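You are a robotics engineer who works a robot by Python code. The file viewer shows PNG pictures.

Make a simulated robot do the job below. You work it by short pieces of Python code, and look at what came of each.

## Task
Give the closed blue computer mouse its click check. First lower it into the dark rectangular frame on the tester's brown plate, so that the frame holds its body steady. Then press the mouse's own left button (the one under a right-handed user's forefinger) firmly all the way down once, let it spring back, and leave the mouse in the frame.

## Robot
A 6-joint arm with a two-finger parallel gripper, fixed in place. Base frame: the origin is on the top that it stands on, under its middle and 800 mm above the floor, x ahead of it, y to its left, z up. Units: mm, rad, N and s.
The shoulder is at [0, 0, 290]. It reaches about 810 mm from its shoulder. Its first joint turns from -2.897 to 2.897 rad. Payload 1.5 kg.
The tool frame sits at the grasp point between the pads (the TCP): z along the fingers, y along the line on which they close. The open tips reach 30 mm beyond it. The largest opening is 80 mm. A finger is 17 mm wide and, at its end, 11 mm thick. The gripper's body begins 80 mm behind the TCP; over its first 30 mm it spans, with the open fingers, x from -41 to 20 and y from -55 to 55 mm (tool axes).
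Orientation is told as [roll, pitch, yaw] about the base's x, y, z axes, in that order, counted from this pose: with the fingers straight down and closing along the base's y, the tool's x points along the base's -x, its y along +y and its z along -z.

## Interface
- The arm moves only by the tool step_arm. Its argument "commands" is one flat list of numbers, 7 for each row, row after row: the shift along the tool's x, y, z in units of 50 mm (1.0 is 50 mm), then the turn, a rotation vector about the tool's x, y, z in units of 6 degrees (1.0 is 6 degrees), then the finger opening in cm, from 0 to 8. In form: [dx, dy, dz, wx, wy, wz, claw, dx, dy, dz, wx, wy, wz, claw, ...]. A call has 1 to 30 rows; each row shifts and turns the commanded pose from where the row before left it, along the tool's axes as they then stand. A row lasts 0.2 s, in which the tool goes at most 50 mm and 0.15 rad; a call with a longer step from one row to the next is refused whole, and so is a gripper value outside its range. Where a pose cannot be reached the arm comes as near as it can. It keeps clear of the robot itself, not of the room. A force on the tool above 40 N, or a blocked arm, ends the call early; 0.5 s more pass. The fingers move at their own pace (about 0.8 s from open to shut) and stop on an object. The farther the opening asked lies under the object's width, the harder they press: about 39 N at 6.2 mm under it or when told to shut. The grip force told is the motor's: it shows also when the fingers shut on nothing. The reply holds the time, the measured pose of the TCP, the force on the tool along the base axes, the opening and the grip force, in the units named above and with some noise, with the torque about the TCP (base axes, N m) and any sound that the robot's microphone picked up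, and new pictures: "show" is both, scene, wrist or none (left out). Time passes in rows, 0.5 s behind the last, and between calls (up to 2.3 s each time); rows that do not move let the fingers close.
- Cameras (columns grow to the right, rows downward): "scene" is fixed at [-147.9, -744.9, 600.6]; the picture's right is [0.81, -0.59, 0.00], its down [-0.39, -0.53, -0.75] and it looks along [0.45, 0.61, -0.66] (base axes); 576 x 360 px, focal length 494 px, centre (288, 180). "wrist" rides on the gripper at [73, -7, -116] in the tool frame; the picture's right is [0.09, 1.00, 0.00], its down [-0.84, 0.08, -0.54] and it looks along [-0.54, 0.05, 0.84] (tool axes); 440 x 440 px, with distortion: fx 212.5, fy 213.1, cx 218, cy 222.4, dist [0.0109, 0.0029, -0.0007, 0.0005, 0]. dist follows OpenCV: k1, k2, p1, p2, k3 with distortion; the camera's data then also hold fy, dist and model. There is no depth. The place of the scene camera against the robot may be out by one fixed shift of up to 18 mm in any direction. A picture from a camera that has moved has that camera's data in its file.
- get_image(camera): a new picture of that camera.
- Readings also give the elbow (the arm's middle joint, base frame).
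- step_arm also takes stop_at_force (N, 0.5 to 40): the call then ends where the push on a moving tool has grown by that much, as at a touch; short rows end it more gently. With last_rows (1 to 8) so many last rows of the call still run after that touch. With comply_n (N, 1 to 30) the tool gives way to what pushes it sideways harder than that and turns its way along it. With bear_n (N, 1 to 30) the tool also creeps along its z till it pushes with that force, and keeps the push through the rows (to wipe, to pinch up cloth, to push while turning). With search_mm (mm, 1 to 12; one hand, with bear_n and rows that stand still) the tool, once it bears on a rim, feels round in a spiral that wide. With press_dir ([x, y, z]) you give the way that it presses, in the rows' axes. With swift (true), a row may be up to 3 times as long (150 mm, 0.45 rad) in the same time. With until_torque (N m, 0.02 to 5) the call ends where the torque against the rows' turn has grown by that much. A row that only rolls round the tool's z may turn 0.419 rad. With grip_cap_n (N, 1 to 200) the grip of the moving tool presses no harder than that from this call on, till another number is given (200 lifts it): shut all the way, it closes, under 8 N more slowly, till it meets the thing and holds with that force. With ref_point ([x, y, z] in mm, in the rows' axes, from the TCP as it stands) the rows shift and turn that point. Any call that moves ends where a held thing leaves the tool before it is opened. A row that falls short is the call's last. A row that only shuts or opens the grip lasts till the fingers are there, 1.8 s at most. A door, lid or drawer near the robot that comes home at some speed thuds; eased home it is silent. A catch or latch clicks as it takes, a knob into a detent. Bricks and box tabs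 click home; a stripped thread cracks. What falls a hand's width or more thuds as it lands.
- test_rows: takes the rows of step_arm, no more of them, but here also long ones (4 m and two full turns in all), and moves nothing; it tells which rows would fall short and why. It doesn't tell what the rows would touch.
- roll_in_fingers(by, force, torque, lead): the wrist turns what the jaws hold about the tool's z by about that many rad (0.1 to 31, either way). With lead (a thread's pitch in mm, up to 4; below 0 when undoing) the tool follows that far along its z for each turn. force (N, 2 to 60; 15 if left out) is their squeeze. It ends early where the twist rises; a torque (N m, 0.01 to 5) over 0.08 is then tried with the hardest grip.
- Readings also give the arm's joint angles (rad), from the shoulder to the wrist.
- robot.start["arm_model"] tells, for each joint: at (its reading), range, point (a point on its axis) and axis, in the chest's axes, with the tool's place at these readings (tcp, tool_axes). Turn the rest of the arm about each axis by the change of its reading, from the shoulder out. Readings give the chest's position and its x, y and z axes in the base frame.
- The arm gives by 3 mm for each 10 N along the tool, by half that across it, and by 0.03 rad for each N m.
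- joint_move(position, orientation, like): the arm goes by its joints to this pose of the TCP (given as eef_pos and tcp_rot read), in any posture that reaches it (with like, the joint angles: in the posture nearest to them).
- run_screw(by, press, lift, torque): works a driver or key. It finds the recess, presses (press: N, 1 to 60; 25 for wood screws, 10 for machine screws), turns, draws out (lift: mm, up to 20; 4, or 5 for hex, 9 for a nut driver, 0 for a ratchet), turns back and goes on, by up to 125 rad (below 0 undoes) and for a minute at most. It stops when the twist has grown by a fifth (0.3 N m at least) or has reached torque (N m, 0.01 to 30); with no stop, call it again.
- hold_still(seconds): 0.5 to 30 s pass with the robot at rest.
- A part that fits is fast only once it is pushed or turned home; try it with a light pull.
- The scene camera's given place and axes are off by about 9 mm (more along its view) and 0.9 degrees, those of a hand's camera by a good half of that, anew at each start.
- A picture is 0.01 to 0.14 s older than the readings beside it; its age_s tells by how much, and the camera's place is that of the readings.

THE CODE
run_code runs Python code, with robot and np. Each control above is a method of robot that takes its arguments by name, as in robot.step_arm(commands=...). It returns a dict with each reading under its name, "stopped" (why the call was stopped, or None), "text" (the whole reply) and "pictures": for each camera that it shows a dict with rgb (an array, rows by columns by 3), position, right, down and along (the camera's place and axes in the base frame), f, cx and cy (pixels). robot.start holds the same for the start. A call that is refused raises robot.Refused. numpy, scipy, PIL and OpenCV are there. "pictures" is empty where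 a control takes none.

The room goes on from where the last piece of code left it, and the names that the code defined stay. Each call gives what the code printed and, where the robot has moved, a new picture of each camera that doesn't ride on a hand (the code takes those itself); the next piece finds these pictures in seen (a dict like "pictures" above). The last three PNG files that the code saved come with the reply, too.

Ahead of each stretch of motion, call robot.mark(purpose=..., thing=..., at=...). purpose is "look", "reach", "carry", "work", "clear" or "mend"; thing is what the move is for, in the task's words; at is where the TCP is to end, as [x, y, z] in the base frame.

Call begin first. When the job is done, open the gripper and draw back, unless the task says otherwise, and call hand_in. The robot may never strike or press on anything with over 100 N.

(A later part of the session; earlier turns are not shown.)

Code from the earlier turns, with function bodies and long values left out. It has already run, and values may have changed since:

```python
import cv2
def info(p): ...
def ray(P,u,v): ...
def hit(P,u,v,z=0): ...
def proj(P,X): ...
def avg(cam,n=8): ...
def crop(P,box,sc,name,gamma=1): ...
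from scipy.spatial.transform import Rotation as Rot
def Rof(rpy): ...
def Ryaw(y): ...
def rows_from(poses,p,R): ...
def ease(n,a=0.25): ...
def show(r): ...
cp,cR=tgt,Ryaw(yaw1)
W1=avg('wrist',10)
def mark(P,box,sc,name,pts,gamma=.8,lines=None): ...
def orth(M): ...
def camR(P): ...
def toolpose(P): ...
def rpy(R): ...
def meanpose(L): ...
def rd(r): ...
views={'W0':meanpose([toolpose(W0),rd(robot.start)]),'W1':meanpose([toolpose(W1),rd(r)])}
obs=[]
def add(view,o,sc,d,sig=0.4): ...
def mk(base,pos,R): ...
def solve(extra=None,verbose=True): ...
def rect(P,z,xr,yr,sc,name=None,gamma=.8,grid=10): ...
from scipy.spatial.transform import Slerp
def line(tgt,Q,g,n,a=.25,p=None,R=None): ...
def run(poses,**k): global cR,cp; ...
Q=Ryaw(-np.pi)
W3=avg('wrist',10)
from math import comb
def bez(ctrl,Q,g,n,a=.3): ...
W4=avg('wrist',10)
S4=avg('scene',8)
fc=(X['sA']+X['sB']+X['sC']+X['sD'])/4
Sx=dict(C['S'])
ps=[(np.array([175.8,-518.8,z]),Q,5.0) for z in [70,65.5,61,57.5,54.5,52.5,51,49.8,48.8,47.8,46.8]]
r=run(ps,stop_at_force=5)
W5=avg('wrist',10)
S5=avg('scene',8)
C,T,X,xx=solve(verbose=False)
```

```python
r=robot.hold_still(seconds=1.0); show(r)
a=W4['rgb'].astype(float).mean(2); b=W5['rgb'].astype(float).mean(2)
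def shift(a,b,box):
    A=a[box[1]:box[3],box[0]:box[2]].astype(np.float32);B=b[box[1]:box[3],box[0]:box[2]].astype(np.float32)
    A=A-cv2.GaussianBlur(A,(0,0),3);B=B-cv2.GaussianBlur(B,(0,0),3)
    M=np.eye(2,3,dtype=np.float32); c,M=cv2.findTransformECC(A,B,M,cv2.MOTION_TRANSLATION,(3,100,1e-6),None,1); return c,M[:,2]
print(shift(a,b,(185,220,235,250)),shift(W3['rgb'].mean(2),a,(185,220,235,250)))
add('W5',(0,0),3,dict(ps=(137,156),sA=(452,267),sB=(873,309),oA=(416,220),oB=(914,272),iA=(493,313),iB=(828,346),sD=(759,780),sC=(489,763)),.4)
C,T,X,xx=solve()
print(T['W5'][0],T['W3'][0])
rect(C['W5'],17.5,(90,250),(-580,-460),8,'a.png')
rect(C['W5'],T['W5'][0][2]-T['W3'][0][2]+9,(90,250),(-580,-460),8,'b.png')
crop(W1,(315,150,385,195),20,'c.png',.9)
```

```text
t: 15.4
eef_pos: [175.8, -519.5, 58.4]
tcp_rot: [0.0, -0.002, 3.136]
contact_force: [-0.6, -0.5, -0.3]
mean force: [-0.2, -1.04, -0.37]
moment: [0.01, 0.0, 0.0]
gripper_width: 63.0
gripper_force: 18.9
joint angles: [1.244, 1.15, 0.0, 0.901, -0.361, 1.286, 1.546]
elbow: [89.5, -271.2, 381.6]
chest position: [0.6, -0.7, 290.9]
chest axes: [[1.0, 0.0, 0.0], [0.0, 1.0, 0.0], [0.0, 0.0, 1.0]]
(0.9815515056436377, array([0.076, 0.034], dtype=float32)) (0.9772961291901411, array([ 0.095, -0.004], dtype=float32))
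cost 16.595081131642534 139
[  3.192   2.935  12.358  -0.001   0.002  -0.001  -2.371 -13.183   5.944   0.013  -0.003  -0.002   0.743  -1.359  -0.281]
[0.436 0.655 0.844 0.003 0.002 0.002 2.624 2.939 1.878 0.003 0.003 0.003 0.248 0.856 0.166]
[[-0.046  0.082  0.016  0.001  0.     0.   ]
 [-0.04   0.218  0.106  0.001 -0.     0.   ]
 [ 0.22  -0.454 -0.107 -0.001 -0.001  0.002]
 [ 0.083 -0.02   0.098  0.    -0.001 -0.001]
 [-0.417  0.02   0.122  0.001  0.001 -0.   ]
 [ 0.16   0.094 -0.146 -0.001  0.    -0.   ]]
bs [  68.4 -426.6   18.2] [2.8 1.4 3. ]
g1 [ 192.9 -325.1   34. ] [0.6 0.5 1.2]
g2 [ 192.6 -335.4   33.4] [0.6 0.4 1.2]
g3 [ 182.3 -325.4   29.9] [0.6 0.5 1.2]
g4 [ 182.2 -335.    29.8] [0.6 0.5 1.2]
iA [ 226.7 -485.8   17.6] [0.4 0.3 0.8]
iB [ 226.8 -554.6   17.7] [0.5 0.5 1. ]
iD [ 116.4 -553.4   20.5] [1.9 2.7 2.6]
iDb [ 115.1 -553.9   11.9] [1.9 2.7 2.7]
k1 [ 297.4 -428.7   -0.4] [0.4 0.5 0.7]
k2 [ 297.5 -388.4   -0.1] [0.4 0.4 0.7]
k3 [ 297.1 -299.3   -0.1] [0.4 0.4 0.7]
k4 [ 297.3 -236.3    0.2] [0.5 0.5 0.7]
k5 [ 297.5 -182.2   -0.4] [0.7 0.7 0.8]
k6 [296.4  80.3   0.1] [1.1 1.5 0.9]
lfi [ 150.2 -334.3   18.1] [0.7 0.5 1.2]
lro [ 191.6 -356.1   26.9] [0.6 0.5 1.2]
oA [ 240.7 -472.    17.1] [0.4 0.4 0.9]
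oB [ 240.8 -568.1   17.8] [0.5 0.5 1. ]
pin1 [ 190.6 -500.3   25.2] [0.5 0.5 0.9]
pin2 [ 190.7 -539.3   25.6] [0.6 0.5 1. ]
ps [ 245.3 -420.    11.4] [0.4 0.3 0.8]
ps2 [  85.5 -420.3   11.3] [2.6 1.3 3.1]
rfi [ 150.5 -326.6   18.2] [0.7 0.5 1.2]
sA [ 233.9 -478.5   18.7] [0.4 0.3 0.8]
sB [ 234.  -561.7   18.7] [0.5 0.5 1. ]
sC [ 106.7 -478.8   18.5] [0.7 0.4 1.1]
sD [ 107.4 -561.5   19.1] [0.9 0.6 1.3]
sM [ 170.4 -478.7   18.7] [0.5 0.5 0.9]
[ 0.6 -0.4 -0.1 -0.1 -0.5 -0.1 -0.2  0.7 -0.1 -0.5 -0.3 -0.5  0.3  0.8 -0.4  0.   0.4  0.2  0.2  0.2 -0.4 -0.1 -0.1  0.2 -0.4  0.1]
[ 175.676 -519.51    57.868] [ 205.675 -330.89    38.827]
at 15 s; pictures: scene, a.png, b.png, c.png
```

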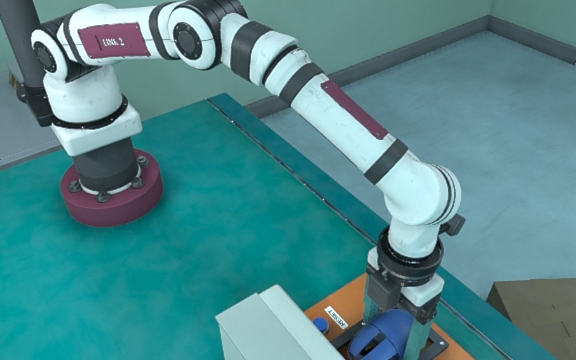

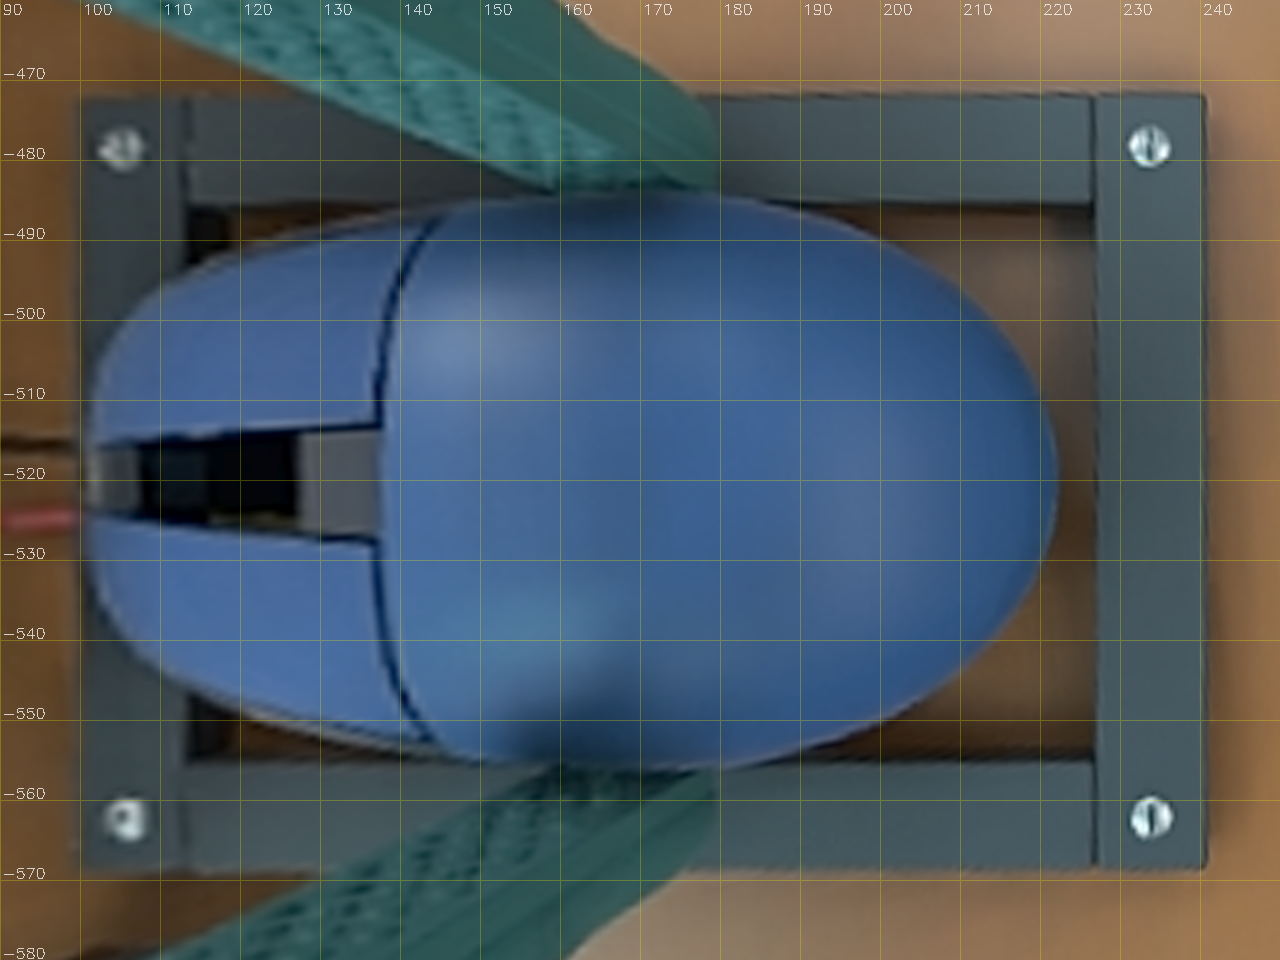

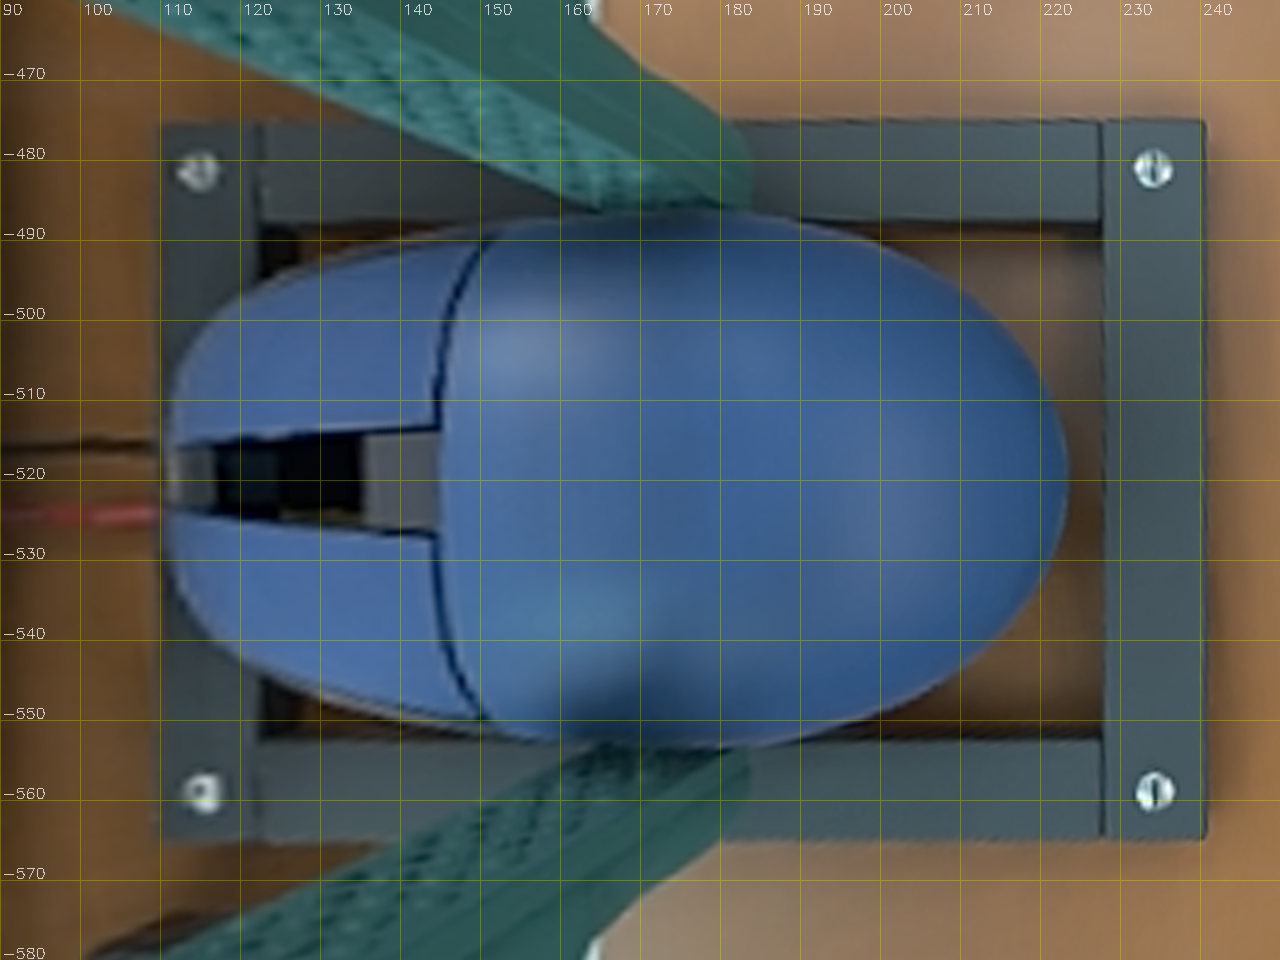

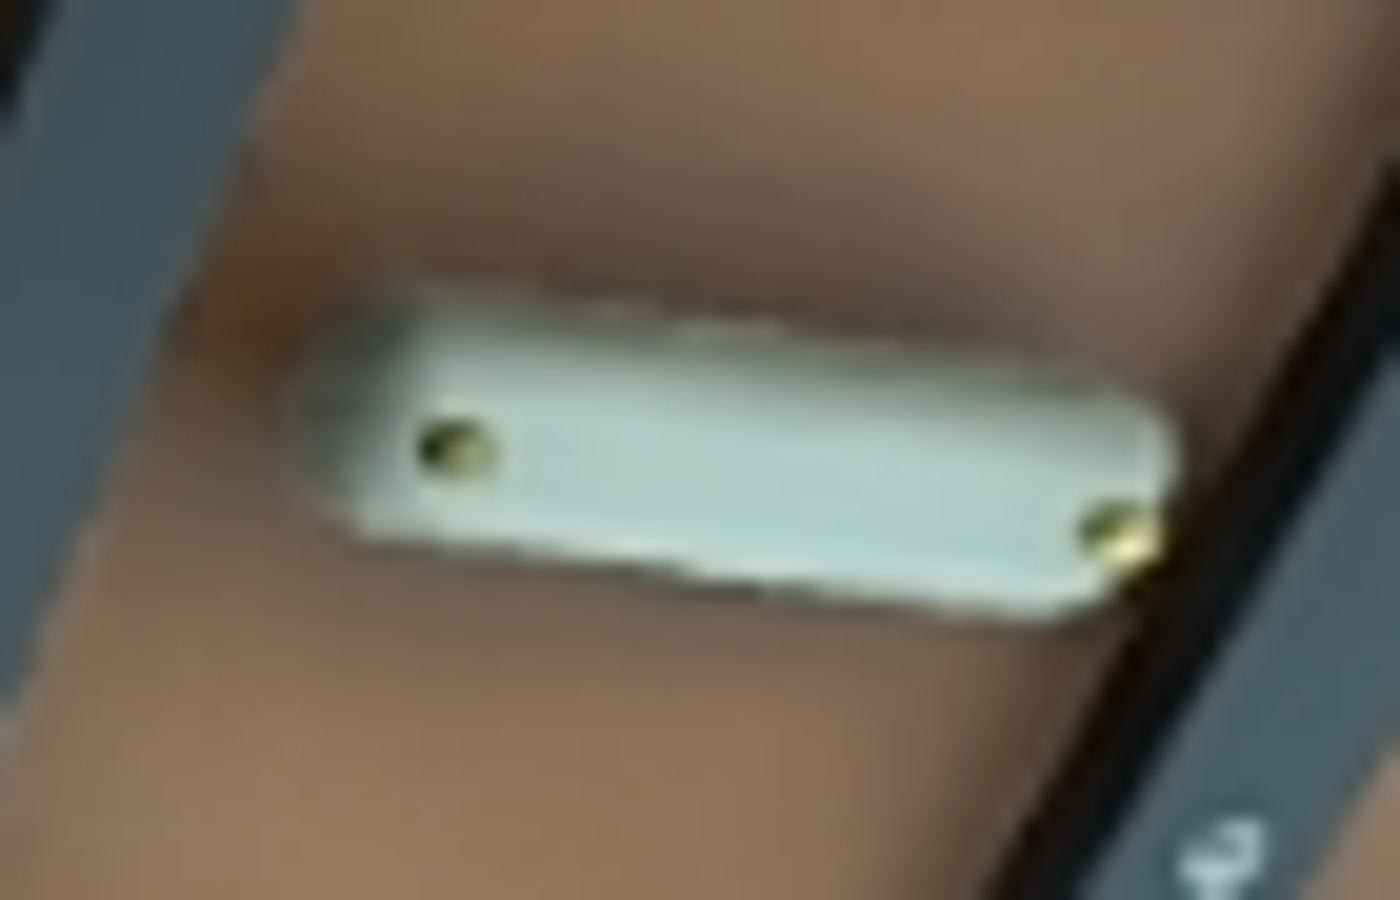

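```python
cp=np.array([175.8,-518.8,58.3]);cR=Q
robot.mark(purpose='carry',thing='blue computer mouse',at=[176,-520.2,48.5])
ps=[(np.array([176.1,-519.5,z]),Q,5.0) for z in [57.8,56.6,55.2,53.8,52.4,51.1,49.9,48.8,47.8,46.8]]
r=run(ps,stop_at_force=7); r6=r
W6=avg('wrist',10); S6=avg('scene',8)
views['W6']=meanpose([toolpose(W6),rd(r),rd(r)])
C,T,X,xx=solve(verbose=False)
print(T['W6'][0]); print(shift(W4['rgb'].mean(2),W6['rgb'].mean(2),(185,220,235,250)))
mark(C['W6'],(0,0,440,440),3,'a.png',proj(C['W6'],np.array(list(X.values()))))
crop(S6,(290,235,490,360),8,'c.png')
```

```text
t: 18.1
eef_pos: [175.3, -520.0, 48.2]
tcp_rot: [-0.001, -0.002, 3.136]
contact_force: [-1.5, 0.7, 1.2]
moment: [0.03, -0.04, 0.01]
gripper_width: 63.0
gripper_force: 20.0
joint angles: [1.243, 1.171, 0.0, 0.89, -0.358, 1.274, 1.55]
elbow: [92.5, -272.2, 379.2]
joints allow a turn about the tool's z of: [1.396, -4.538]
chest position: [0.6, -0.7, 290.9]
chest axes: [[1.0, 0.0, 0.0], [0.0, 1.0, 0.0], [0.0, 0.0, 1.0]]
stopped in row 10: the force on the tool changed by as much as was asked; the commanded pose now lies on the row's line, as far along as the tool got
STOPPED stopped in row 10: the force on the tool changed by as much as was asked; the commanded pose now lies on the row's line, as far along as the tool got
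[ 175.89  -520.331   48.195]
(0.9729217937994281, array([ 0.08 , -0.001], dtype=float32))
at 18 s; pictures: scene, a.png, c.png
```

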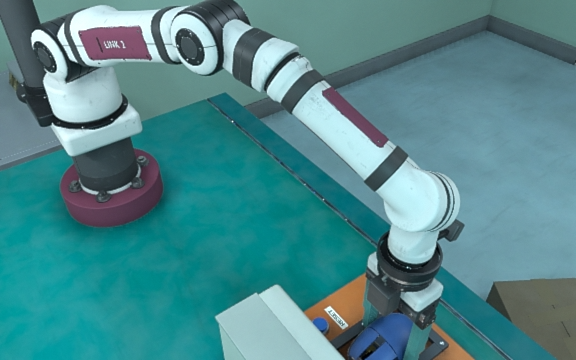

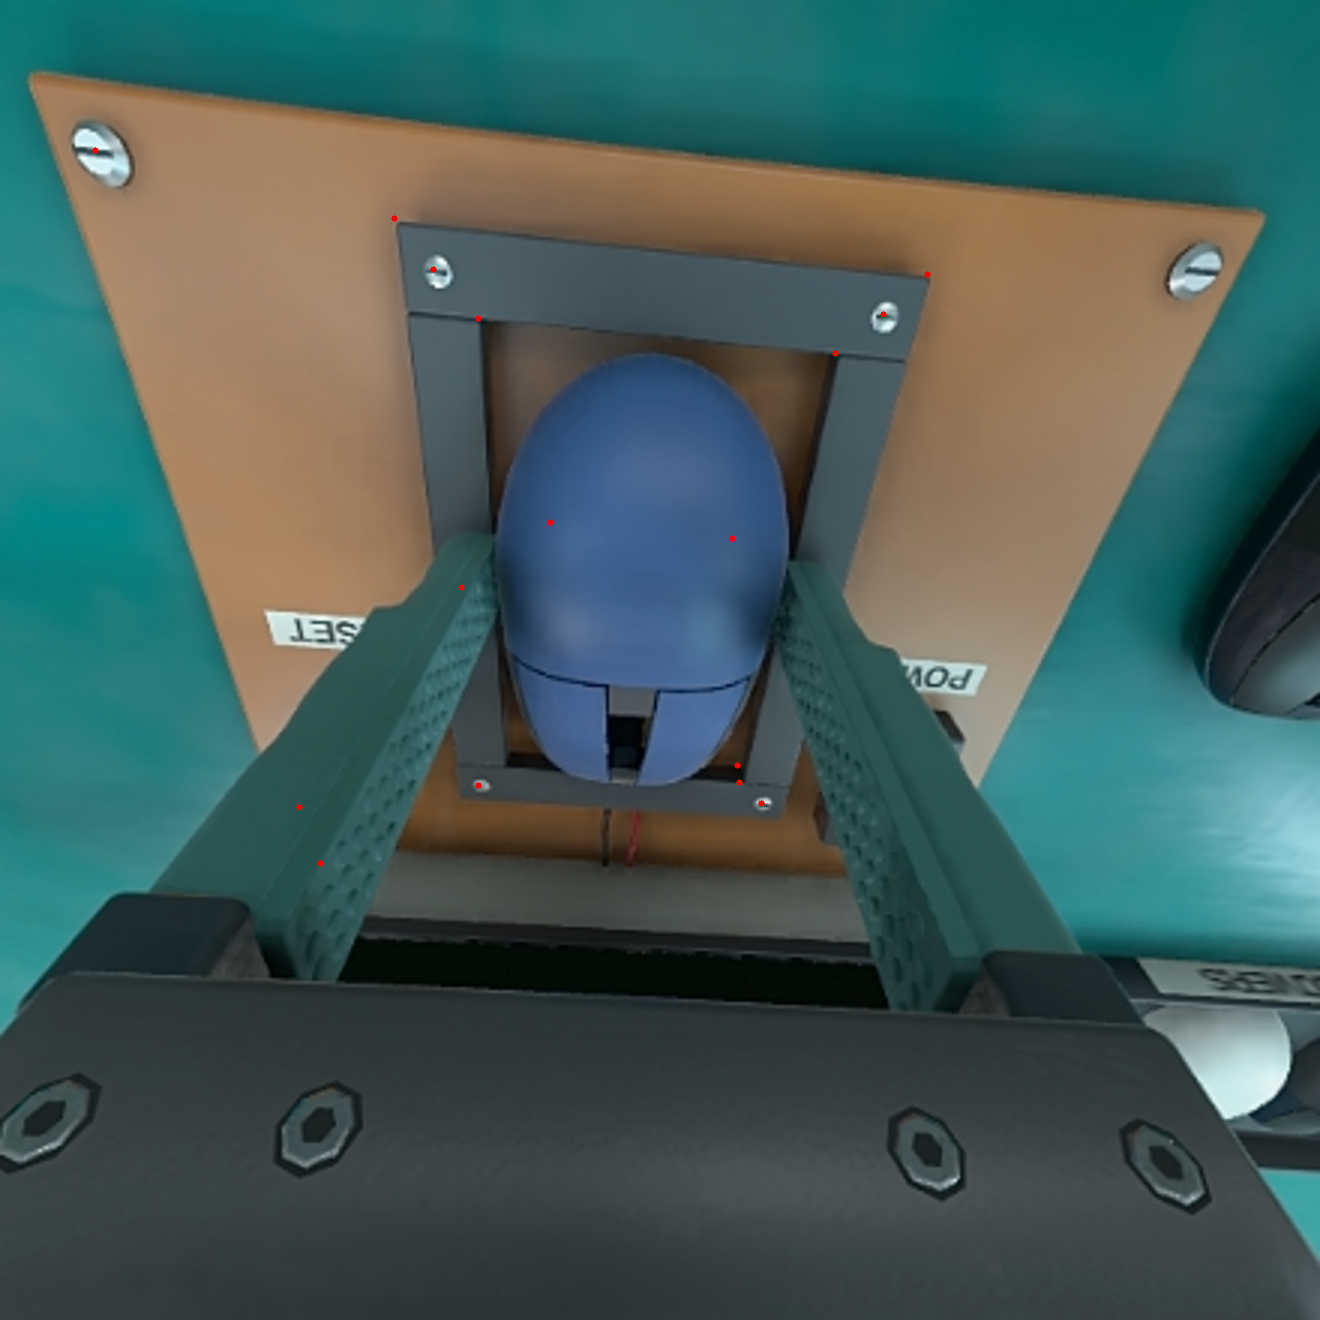

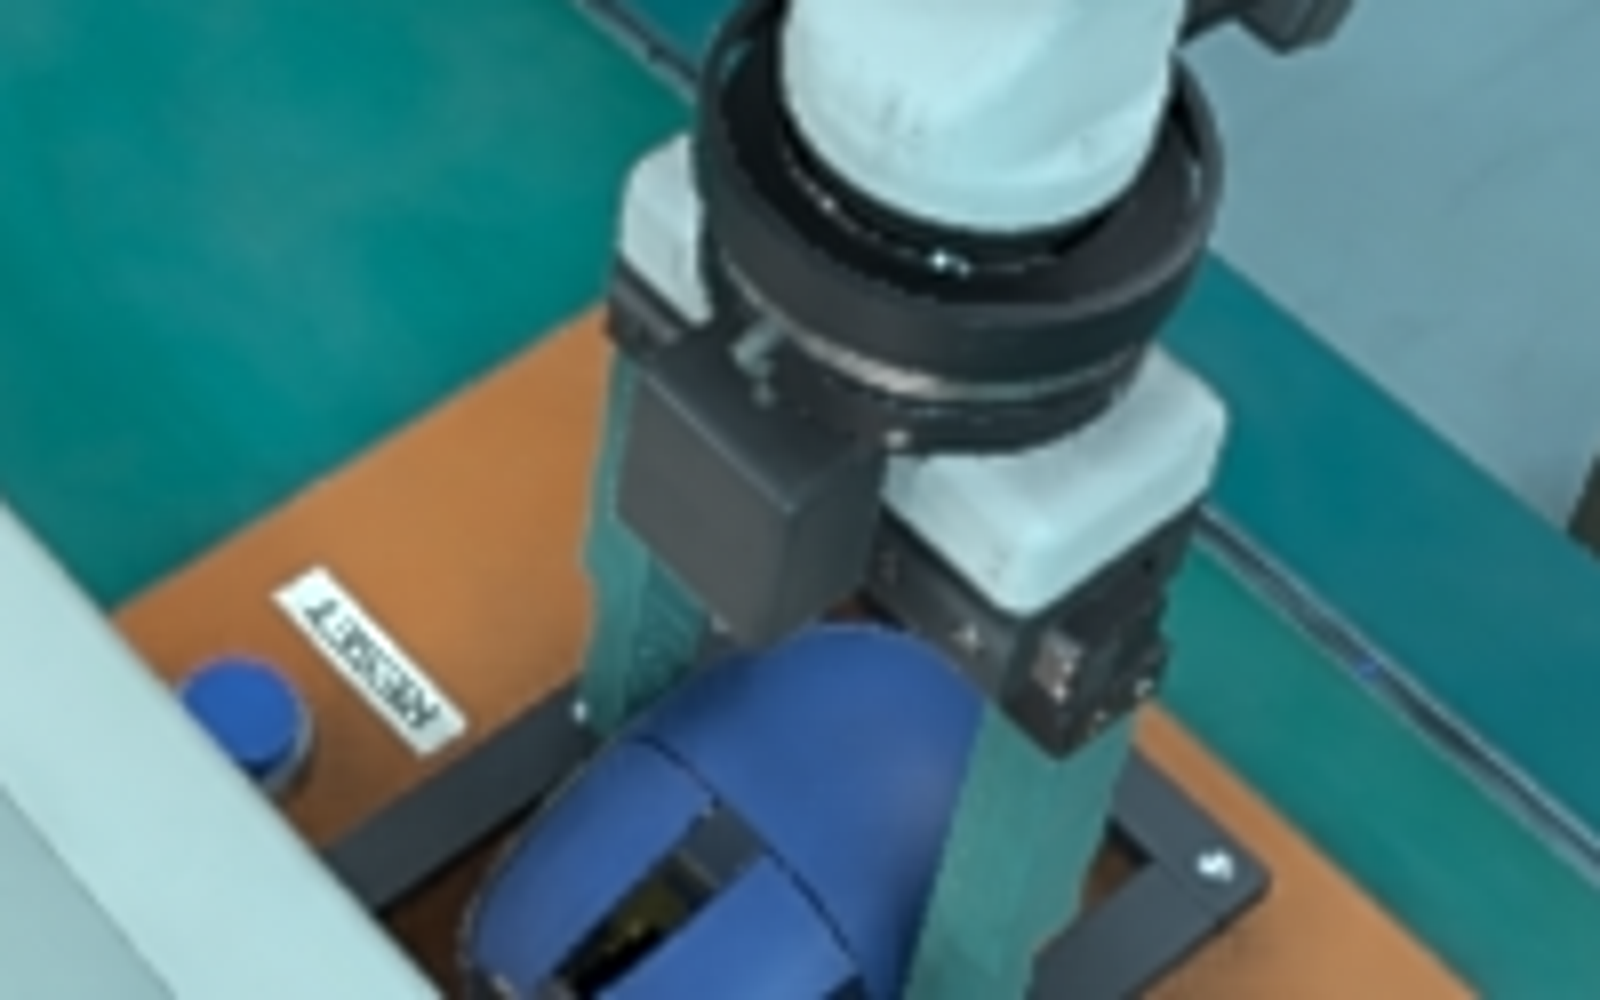

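```python
cp=np.array([176.1,-519.5,48.2]);cR=Q
robot.mark(purpose='clear',thing='blue computer mouse',at=[176,-520,85])
ps=[(cp.copy(),Q,7.6)]+line([175,-519.5,85],Q,7.6,4,.3)
r=run(ps)
robot.mark(purpose='reach',thing="mouse's left button",at=[127,-538.5,71])
ps=bez([[150,-529,92],[127,-537.8,92],[127,-537.8,71]],Q,0,7,.3)
print(np.array([p[0] for p in ps]).round(0))
r=run(ps); r7=r
W7=avg('wrist',10); S7=avg('scene',8)
add('W6',(0,0),3,dict(ps=(102,153),sA=(438,272),sB=(885,317),oA=(398,223),oB=(930,277),iA=(482,320),iB=(838,356),sD=(764,803),sC=(481,786)),.4)
views['W7']=meanpose([toolpose(W7),rd(r),rd(r)])
C,T,X,xx=solve(verbose=False)
print(T['W6'][0],T['W7'][0])
mark(C['W7'],(0,0,440,440),3,'a.png',proj(C['W7'],np.array(list(X.values()))))
crop(S7,(290,235,490,360),8,'c.png')
```

```text
t: 19.9
eef_pos: [175.0, -519.8, 86.0]
tcp_rot: [0.003, 0.003, 3.136]
contact_force: [0.6, -0.1, 0.2]
moment: [0.01, 0.0, -0.01]
gripper_width: 76.0
gripper_force: 0.1
joint angles: [1.246, 1.096, 0.0, 0.908, -0.377, 1.34, 1.522]
elbow: [90.5, -266.7, 400.5]
joints allow a turn about the tool's z of: [1.396, -4.538]
chest position: [0.6, -0.7, 290.9]
chest axes: [[1.0, 0.0, 0.0], [0.0, 1.0, 0.0], [0.0, 0.0, 1.0]]
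[[ 172. -521.   86.]
 [ 164. -524.   88.]
 [ 152. -528.   89.]
 [ 141. -533.   88.]
 [ 130. -537.   82.]
 [ 127. -538.   74.]
 [ 127. -538.   71.]]
t: 21.8
eef_pos: [127.6, -537.7, 70.7]
tcp_rot: [0.002, 0.003, 3.136]
contact_force: [0.0, -0.1, -0.7]
moment: [0.0, 0.0, -0.01]
gripper_width: 33.1
gripper_force: 0.1
joint angles: [1.34, 1.141, 0.0, 0.869, -0.37, 1.33, 1.429]
elbow: [65.8, -279.5, 386.3]
joints allow a turn about the tool's z of: [1.571, -4.363]
chest position: [0.6, -0.7, 290.9]
chest axes: [[1.0, 0.0, 0.0], [0.0, 1.0, 0.0], [0.0, 0.0, 1.0]]
[ 176.135 -519.94    48.339] [ 127.331 -537.885   70.741]
at 23 s; pictures: scene, a.png, c.png
```

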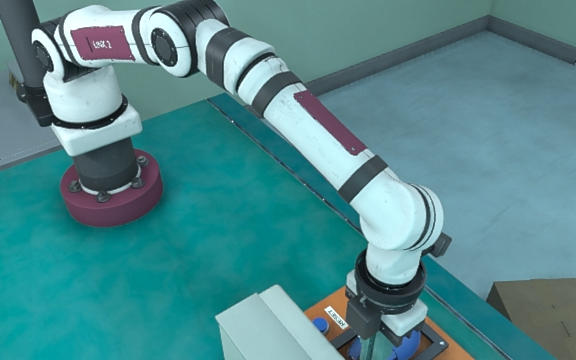

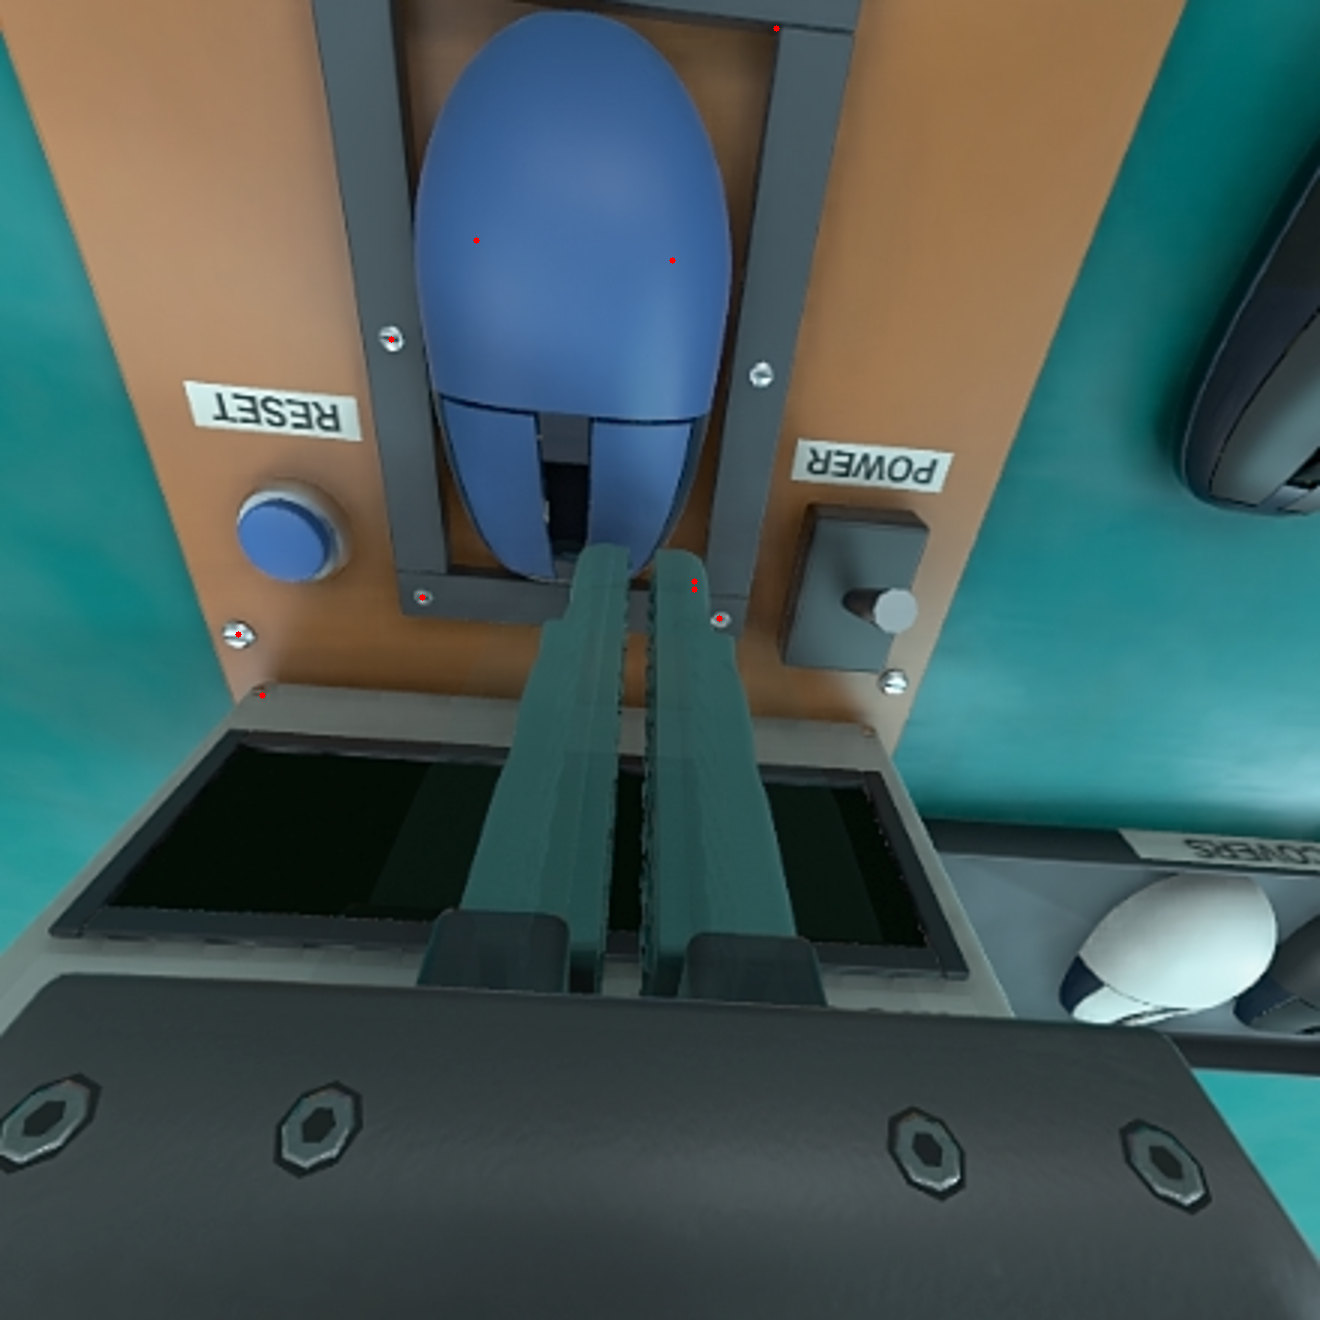

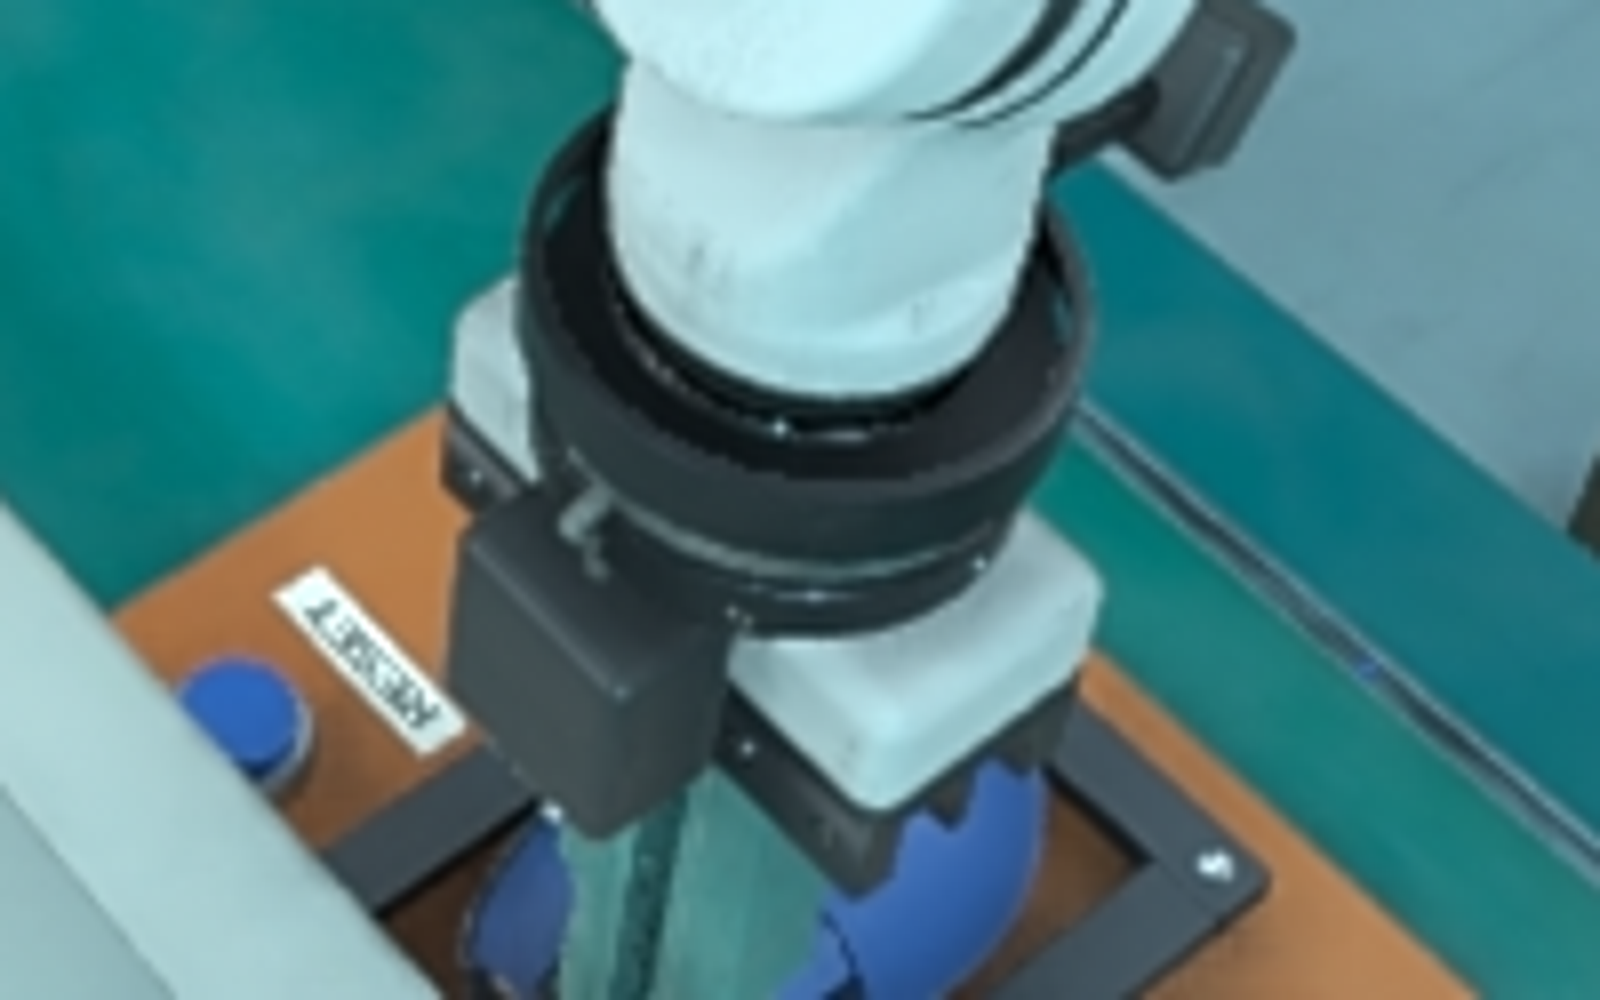

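```python
W7=avg('wrist',10)
add('W7',(0,0),3,dict(sM=(391,338),sC=(423,597),sD=(720,620),ps2=(238,634),iB=(778,27)),.4)
C,T,X,xx=solve(verbose=False)
print(T['W7'][0],C['W7']['position'])
crop(W7,(130,110,270,230),10,'a.png',.7)
rect(C['W7'],34,(100,190),(-565,-480),14,'b.png',grid=5)
rect(C['W7'],T['W7'][0][2]-29,(100,190),(-565,-480),14,'c.png',grid=5);
```

```text
[ 127.24  -537.84    70.584] [ 191.469 -535.128  178.165]
at 23 s; pictures: a.png, b.png, c.png
```

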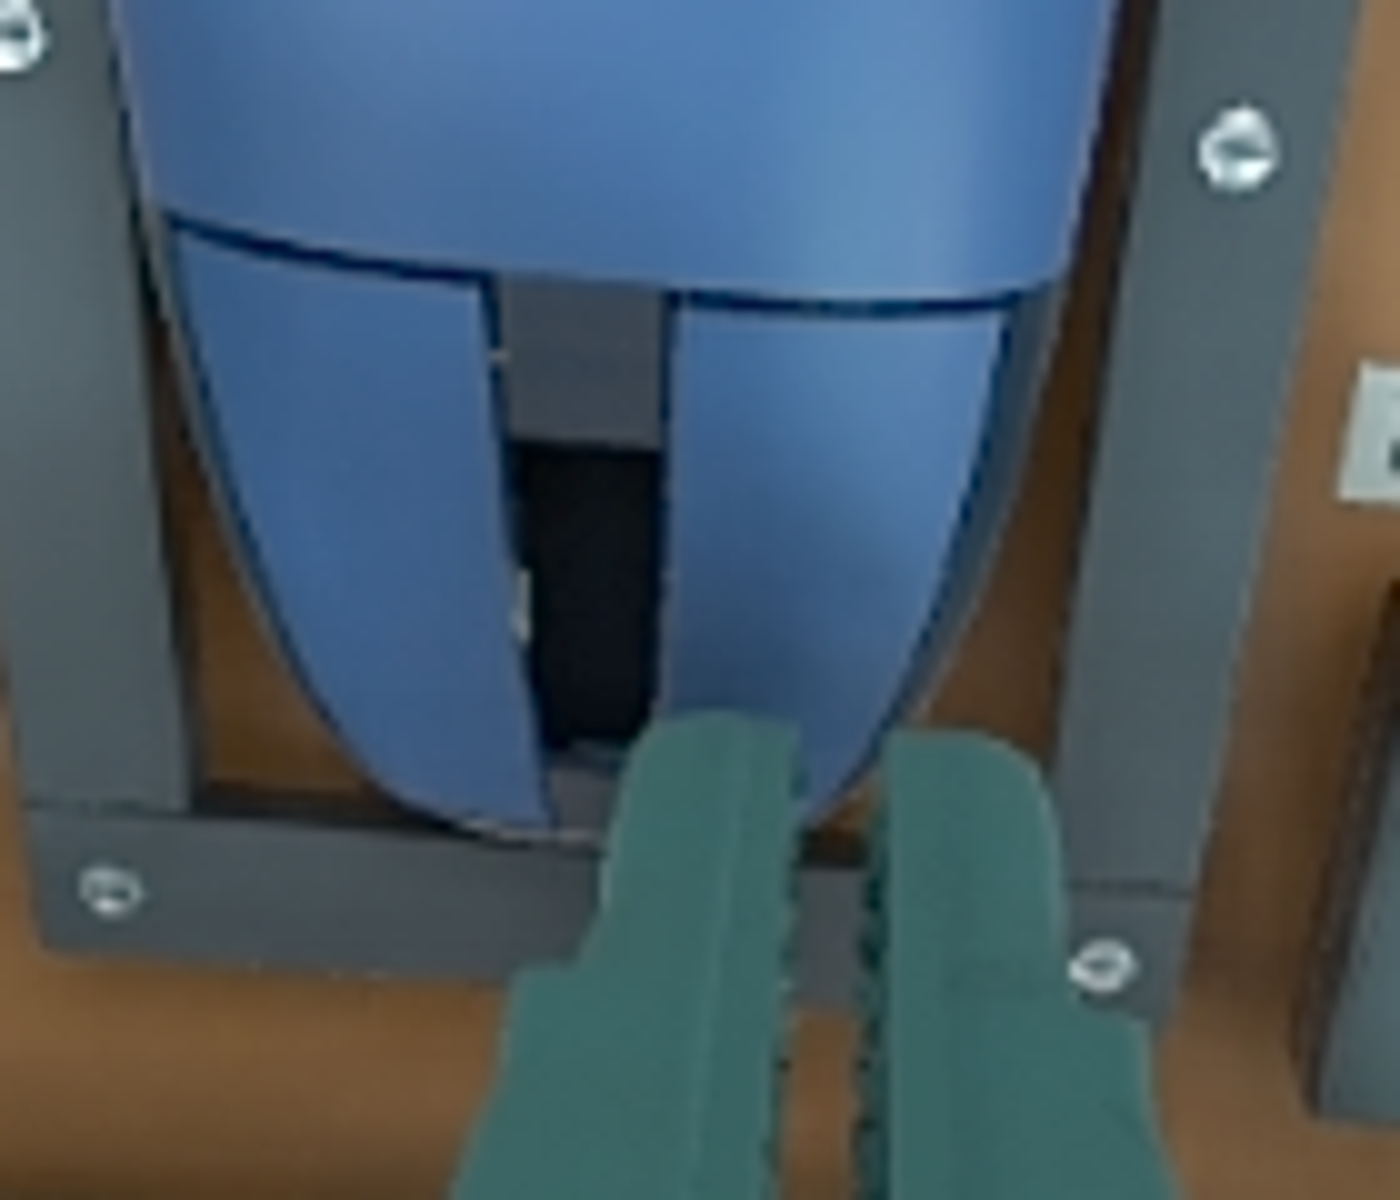

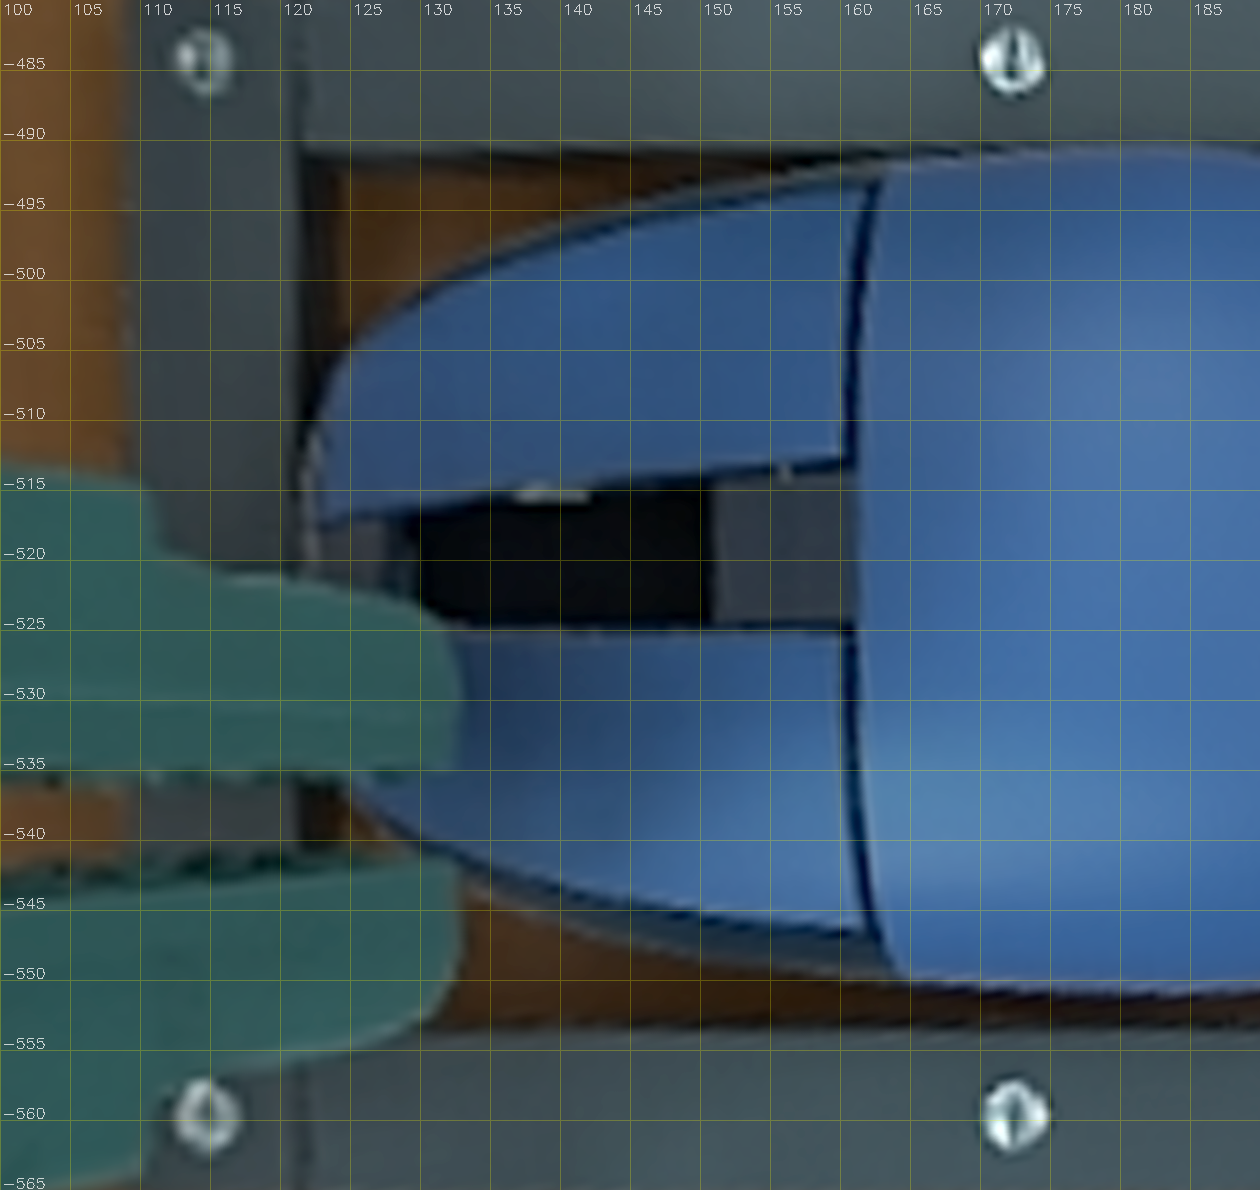

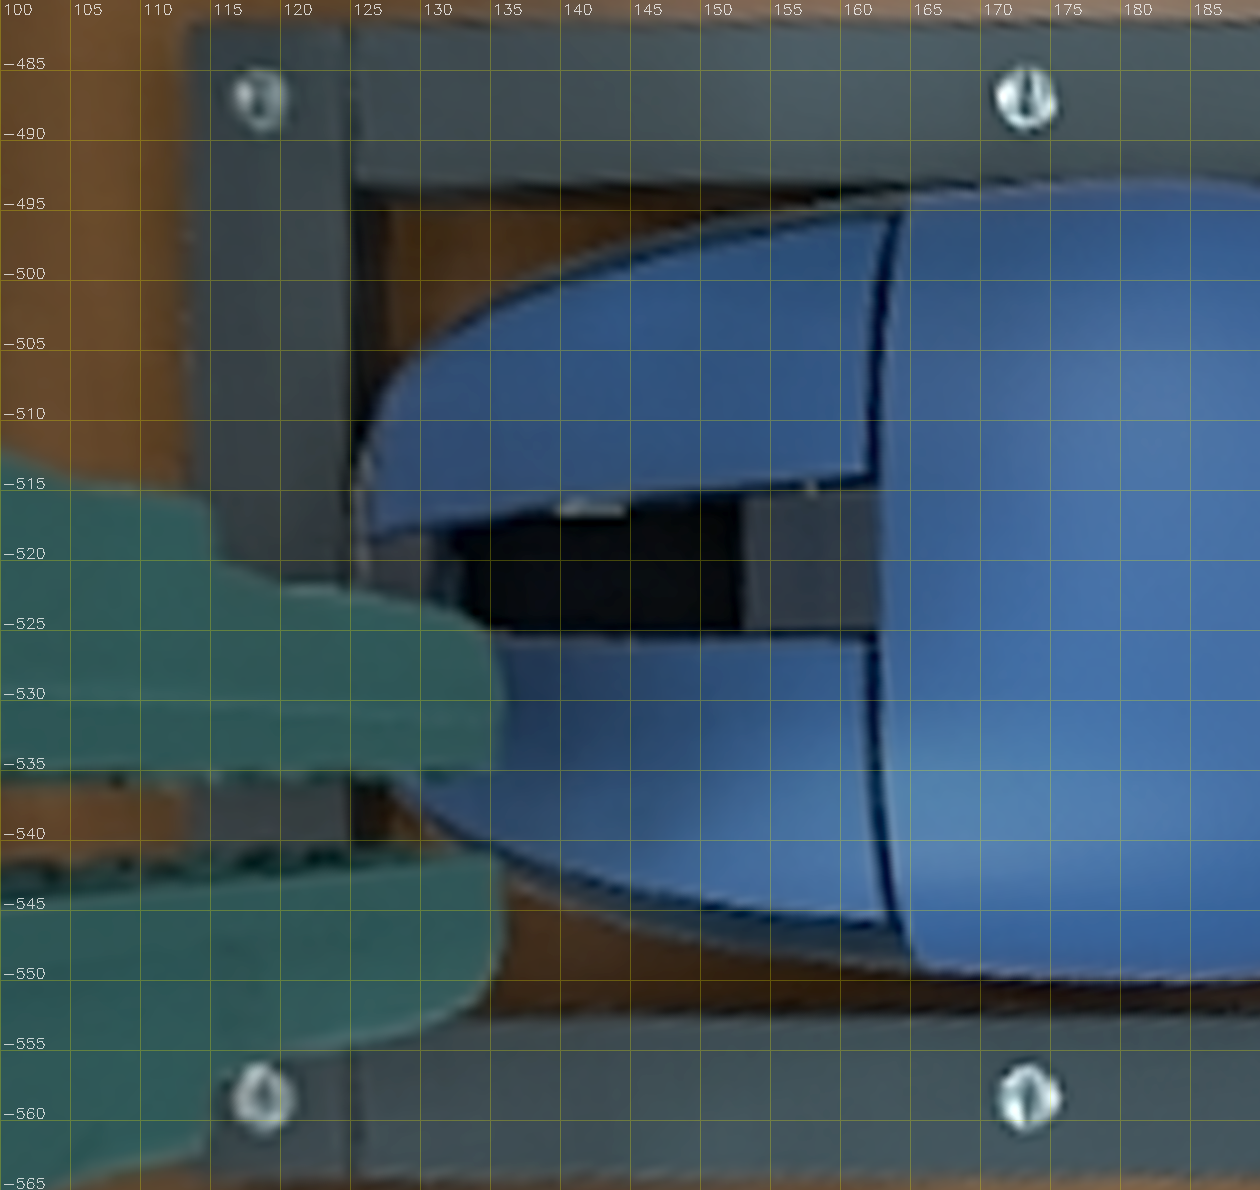

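```python
robot.mark(purpose='work',thing="mouse's left button",at=[127.3,-537.8,61])
r=robot.step_arm(commands=[0,0,0,0,0,0,0]*5,bear_n=10); show(r); r8=r
W8=avg('wrist',6)
views['W8']=meanpose([toolpose(W8),rd(r),rd(r)])
C,T,X,xx=solve(verbose=False)
crop(W8,(130,110,270,230),10,'a.png',.7)
mark(C['W8'],(0,0,440,440),3,'b.png',proj(C['W8'],np.array(list(X.values()))))
```

```text
t: 24.1
eef_pos: [126.6, -538.2, 61.4]
tcp_rot: [0.002, 0.004, 3.136]
contact_force: [-0.7, 1.8, 8.9]
mean force: [-0.39, 0.35, 3.63]
moment: [0.14, -0.05, 0.05]
gripper_width: 0.0
gripper_force: 30.3
joint angles: [1.342, 1.162, 0.0, 0.86, -0.363, 1.316, 1.431]
elbow: [63.2, -278.8, 384.5]
joints allow a turn about the tool's z of: [1.571, -4.363]
chest position: [0.6, -0.7, 290.9]
chest axes: [[1.0, 0.0, 0.0], [0.0, 1.0, -0.0002], [0.0, 0.0002, 1.0]]
heard: click, click
at 24 s; pictures: scene, a.png, b.png
```

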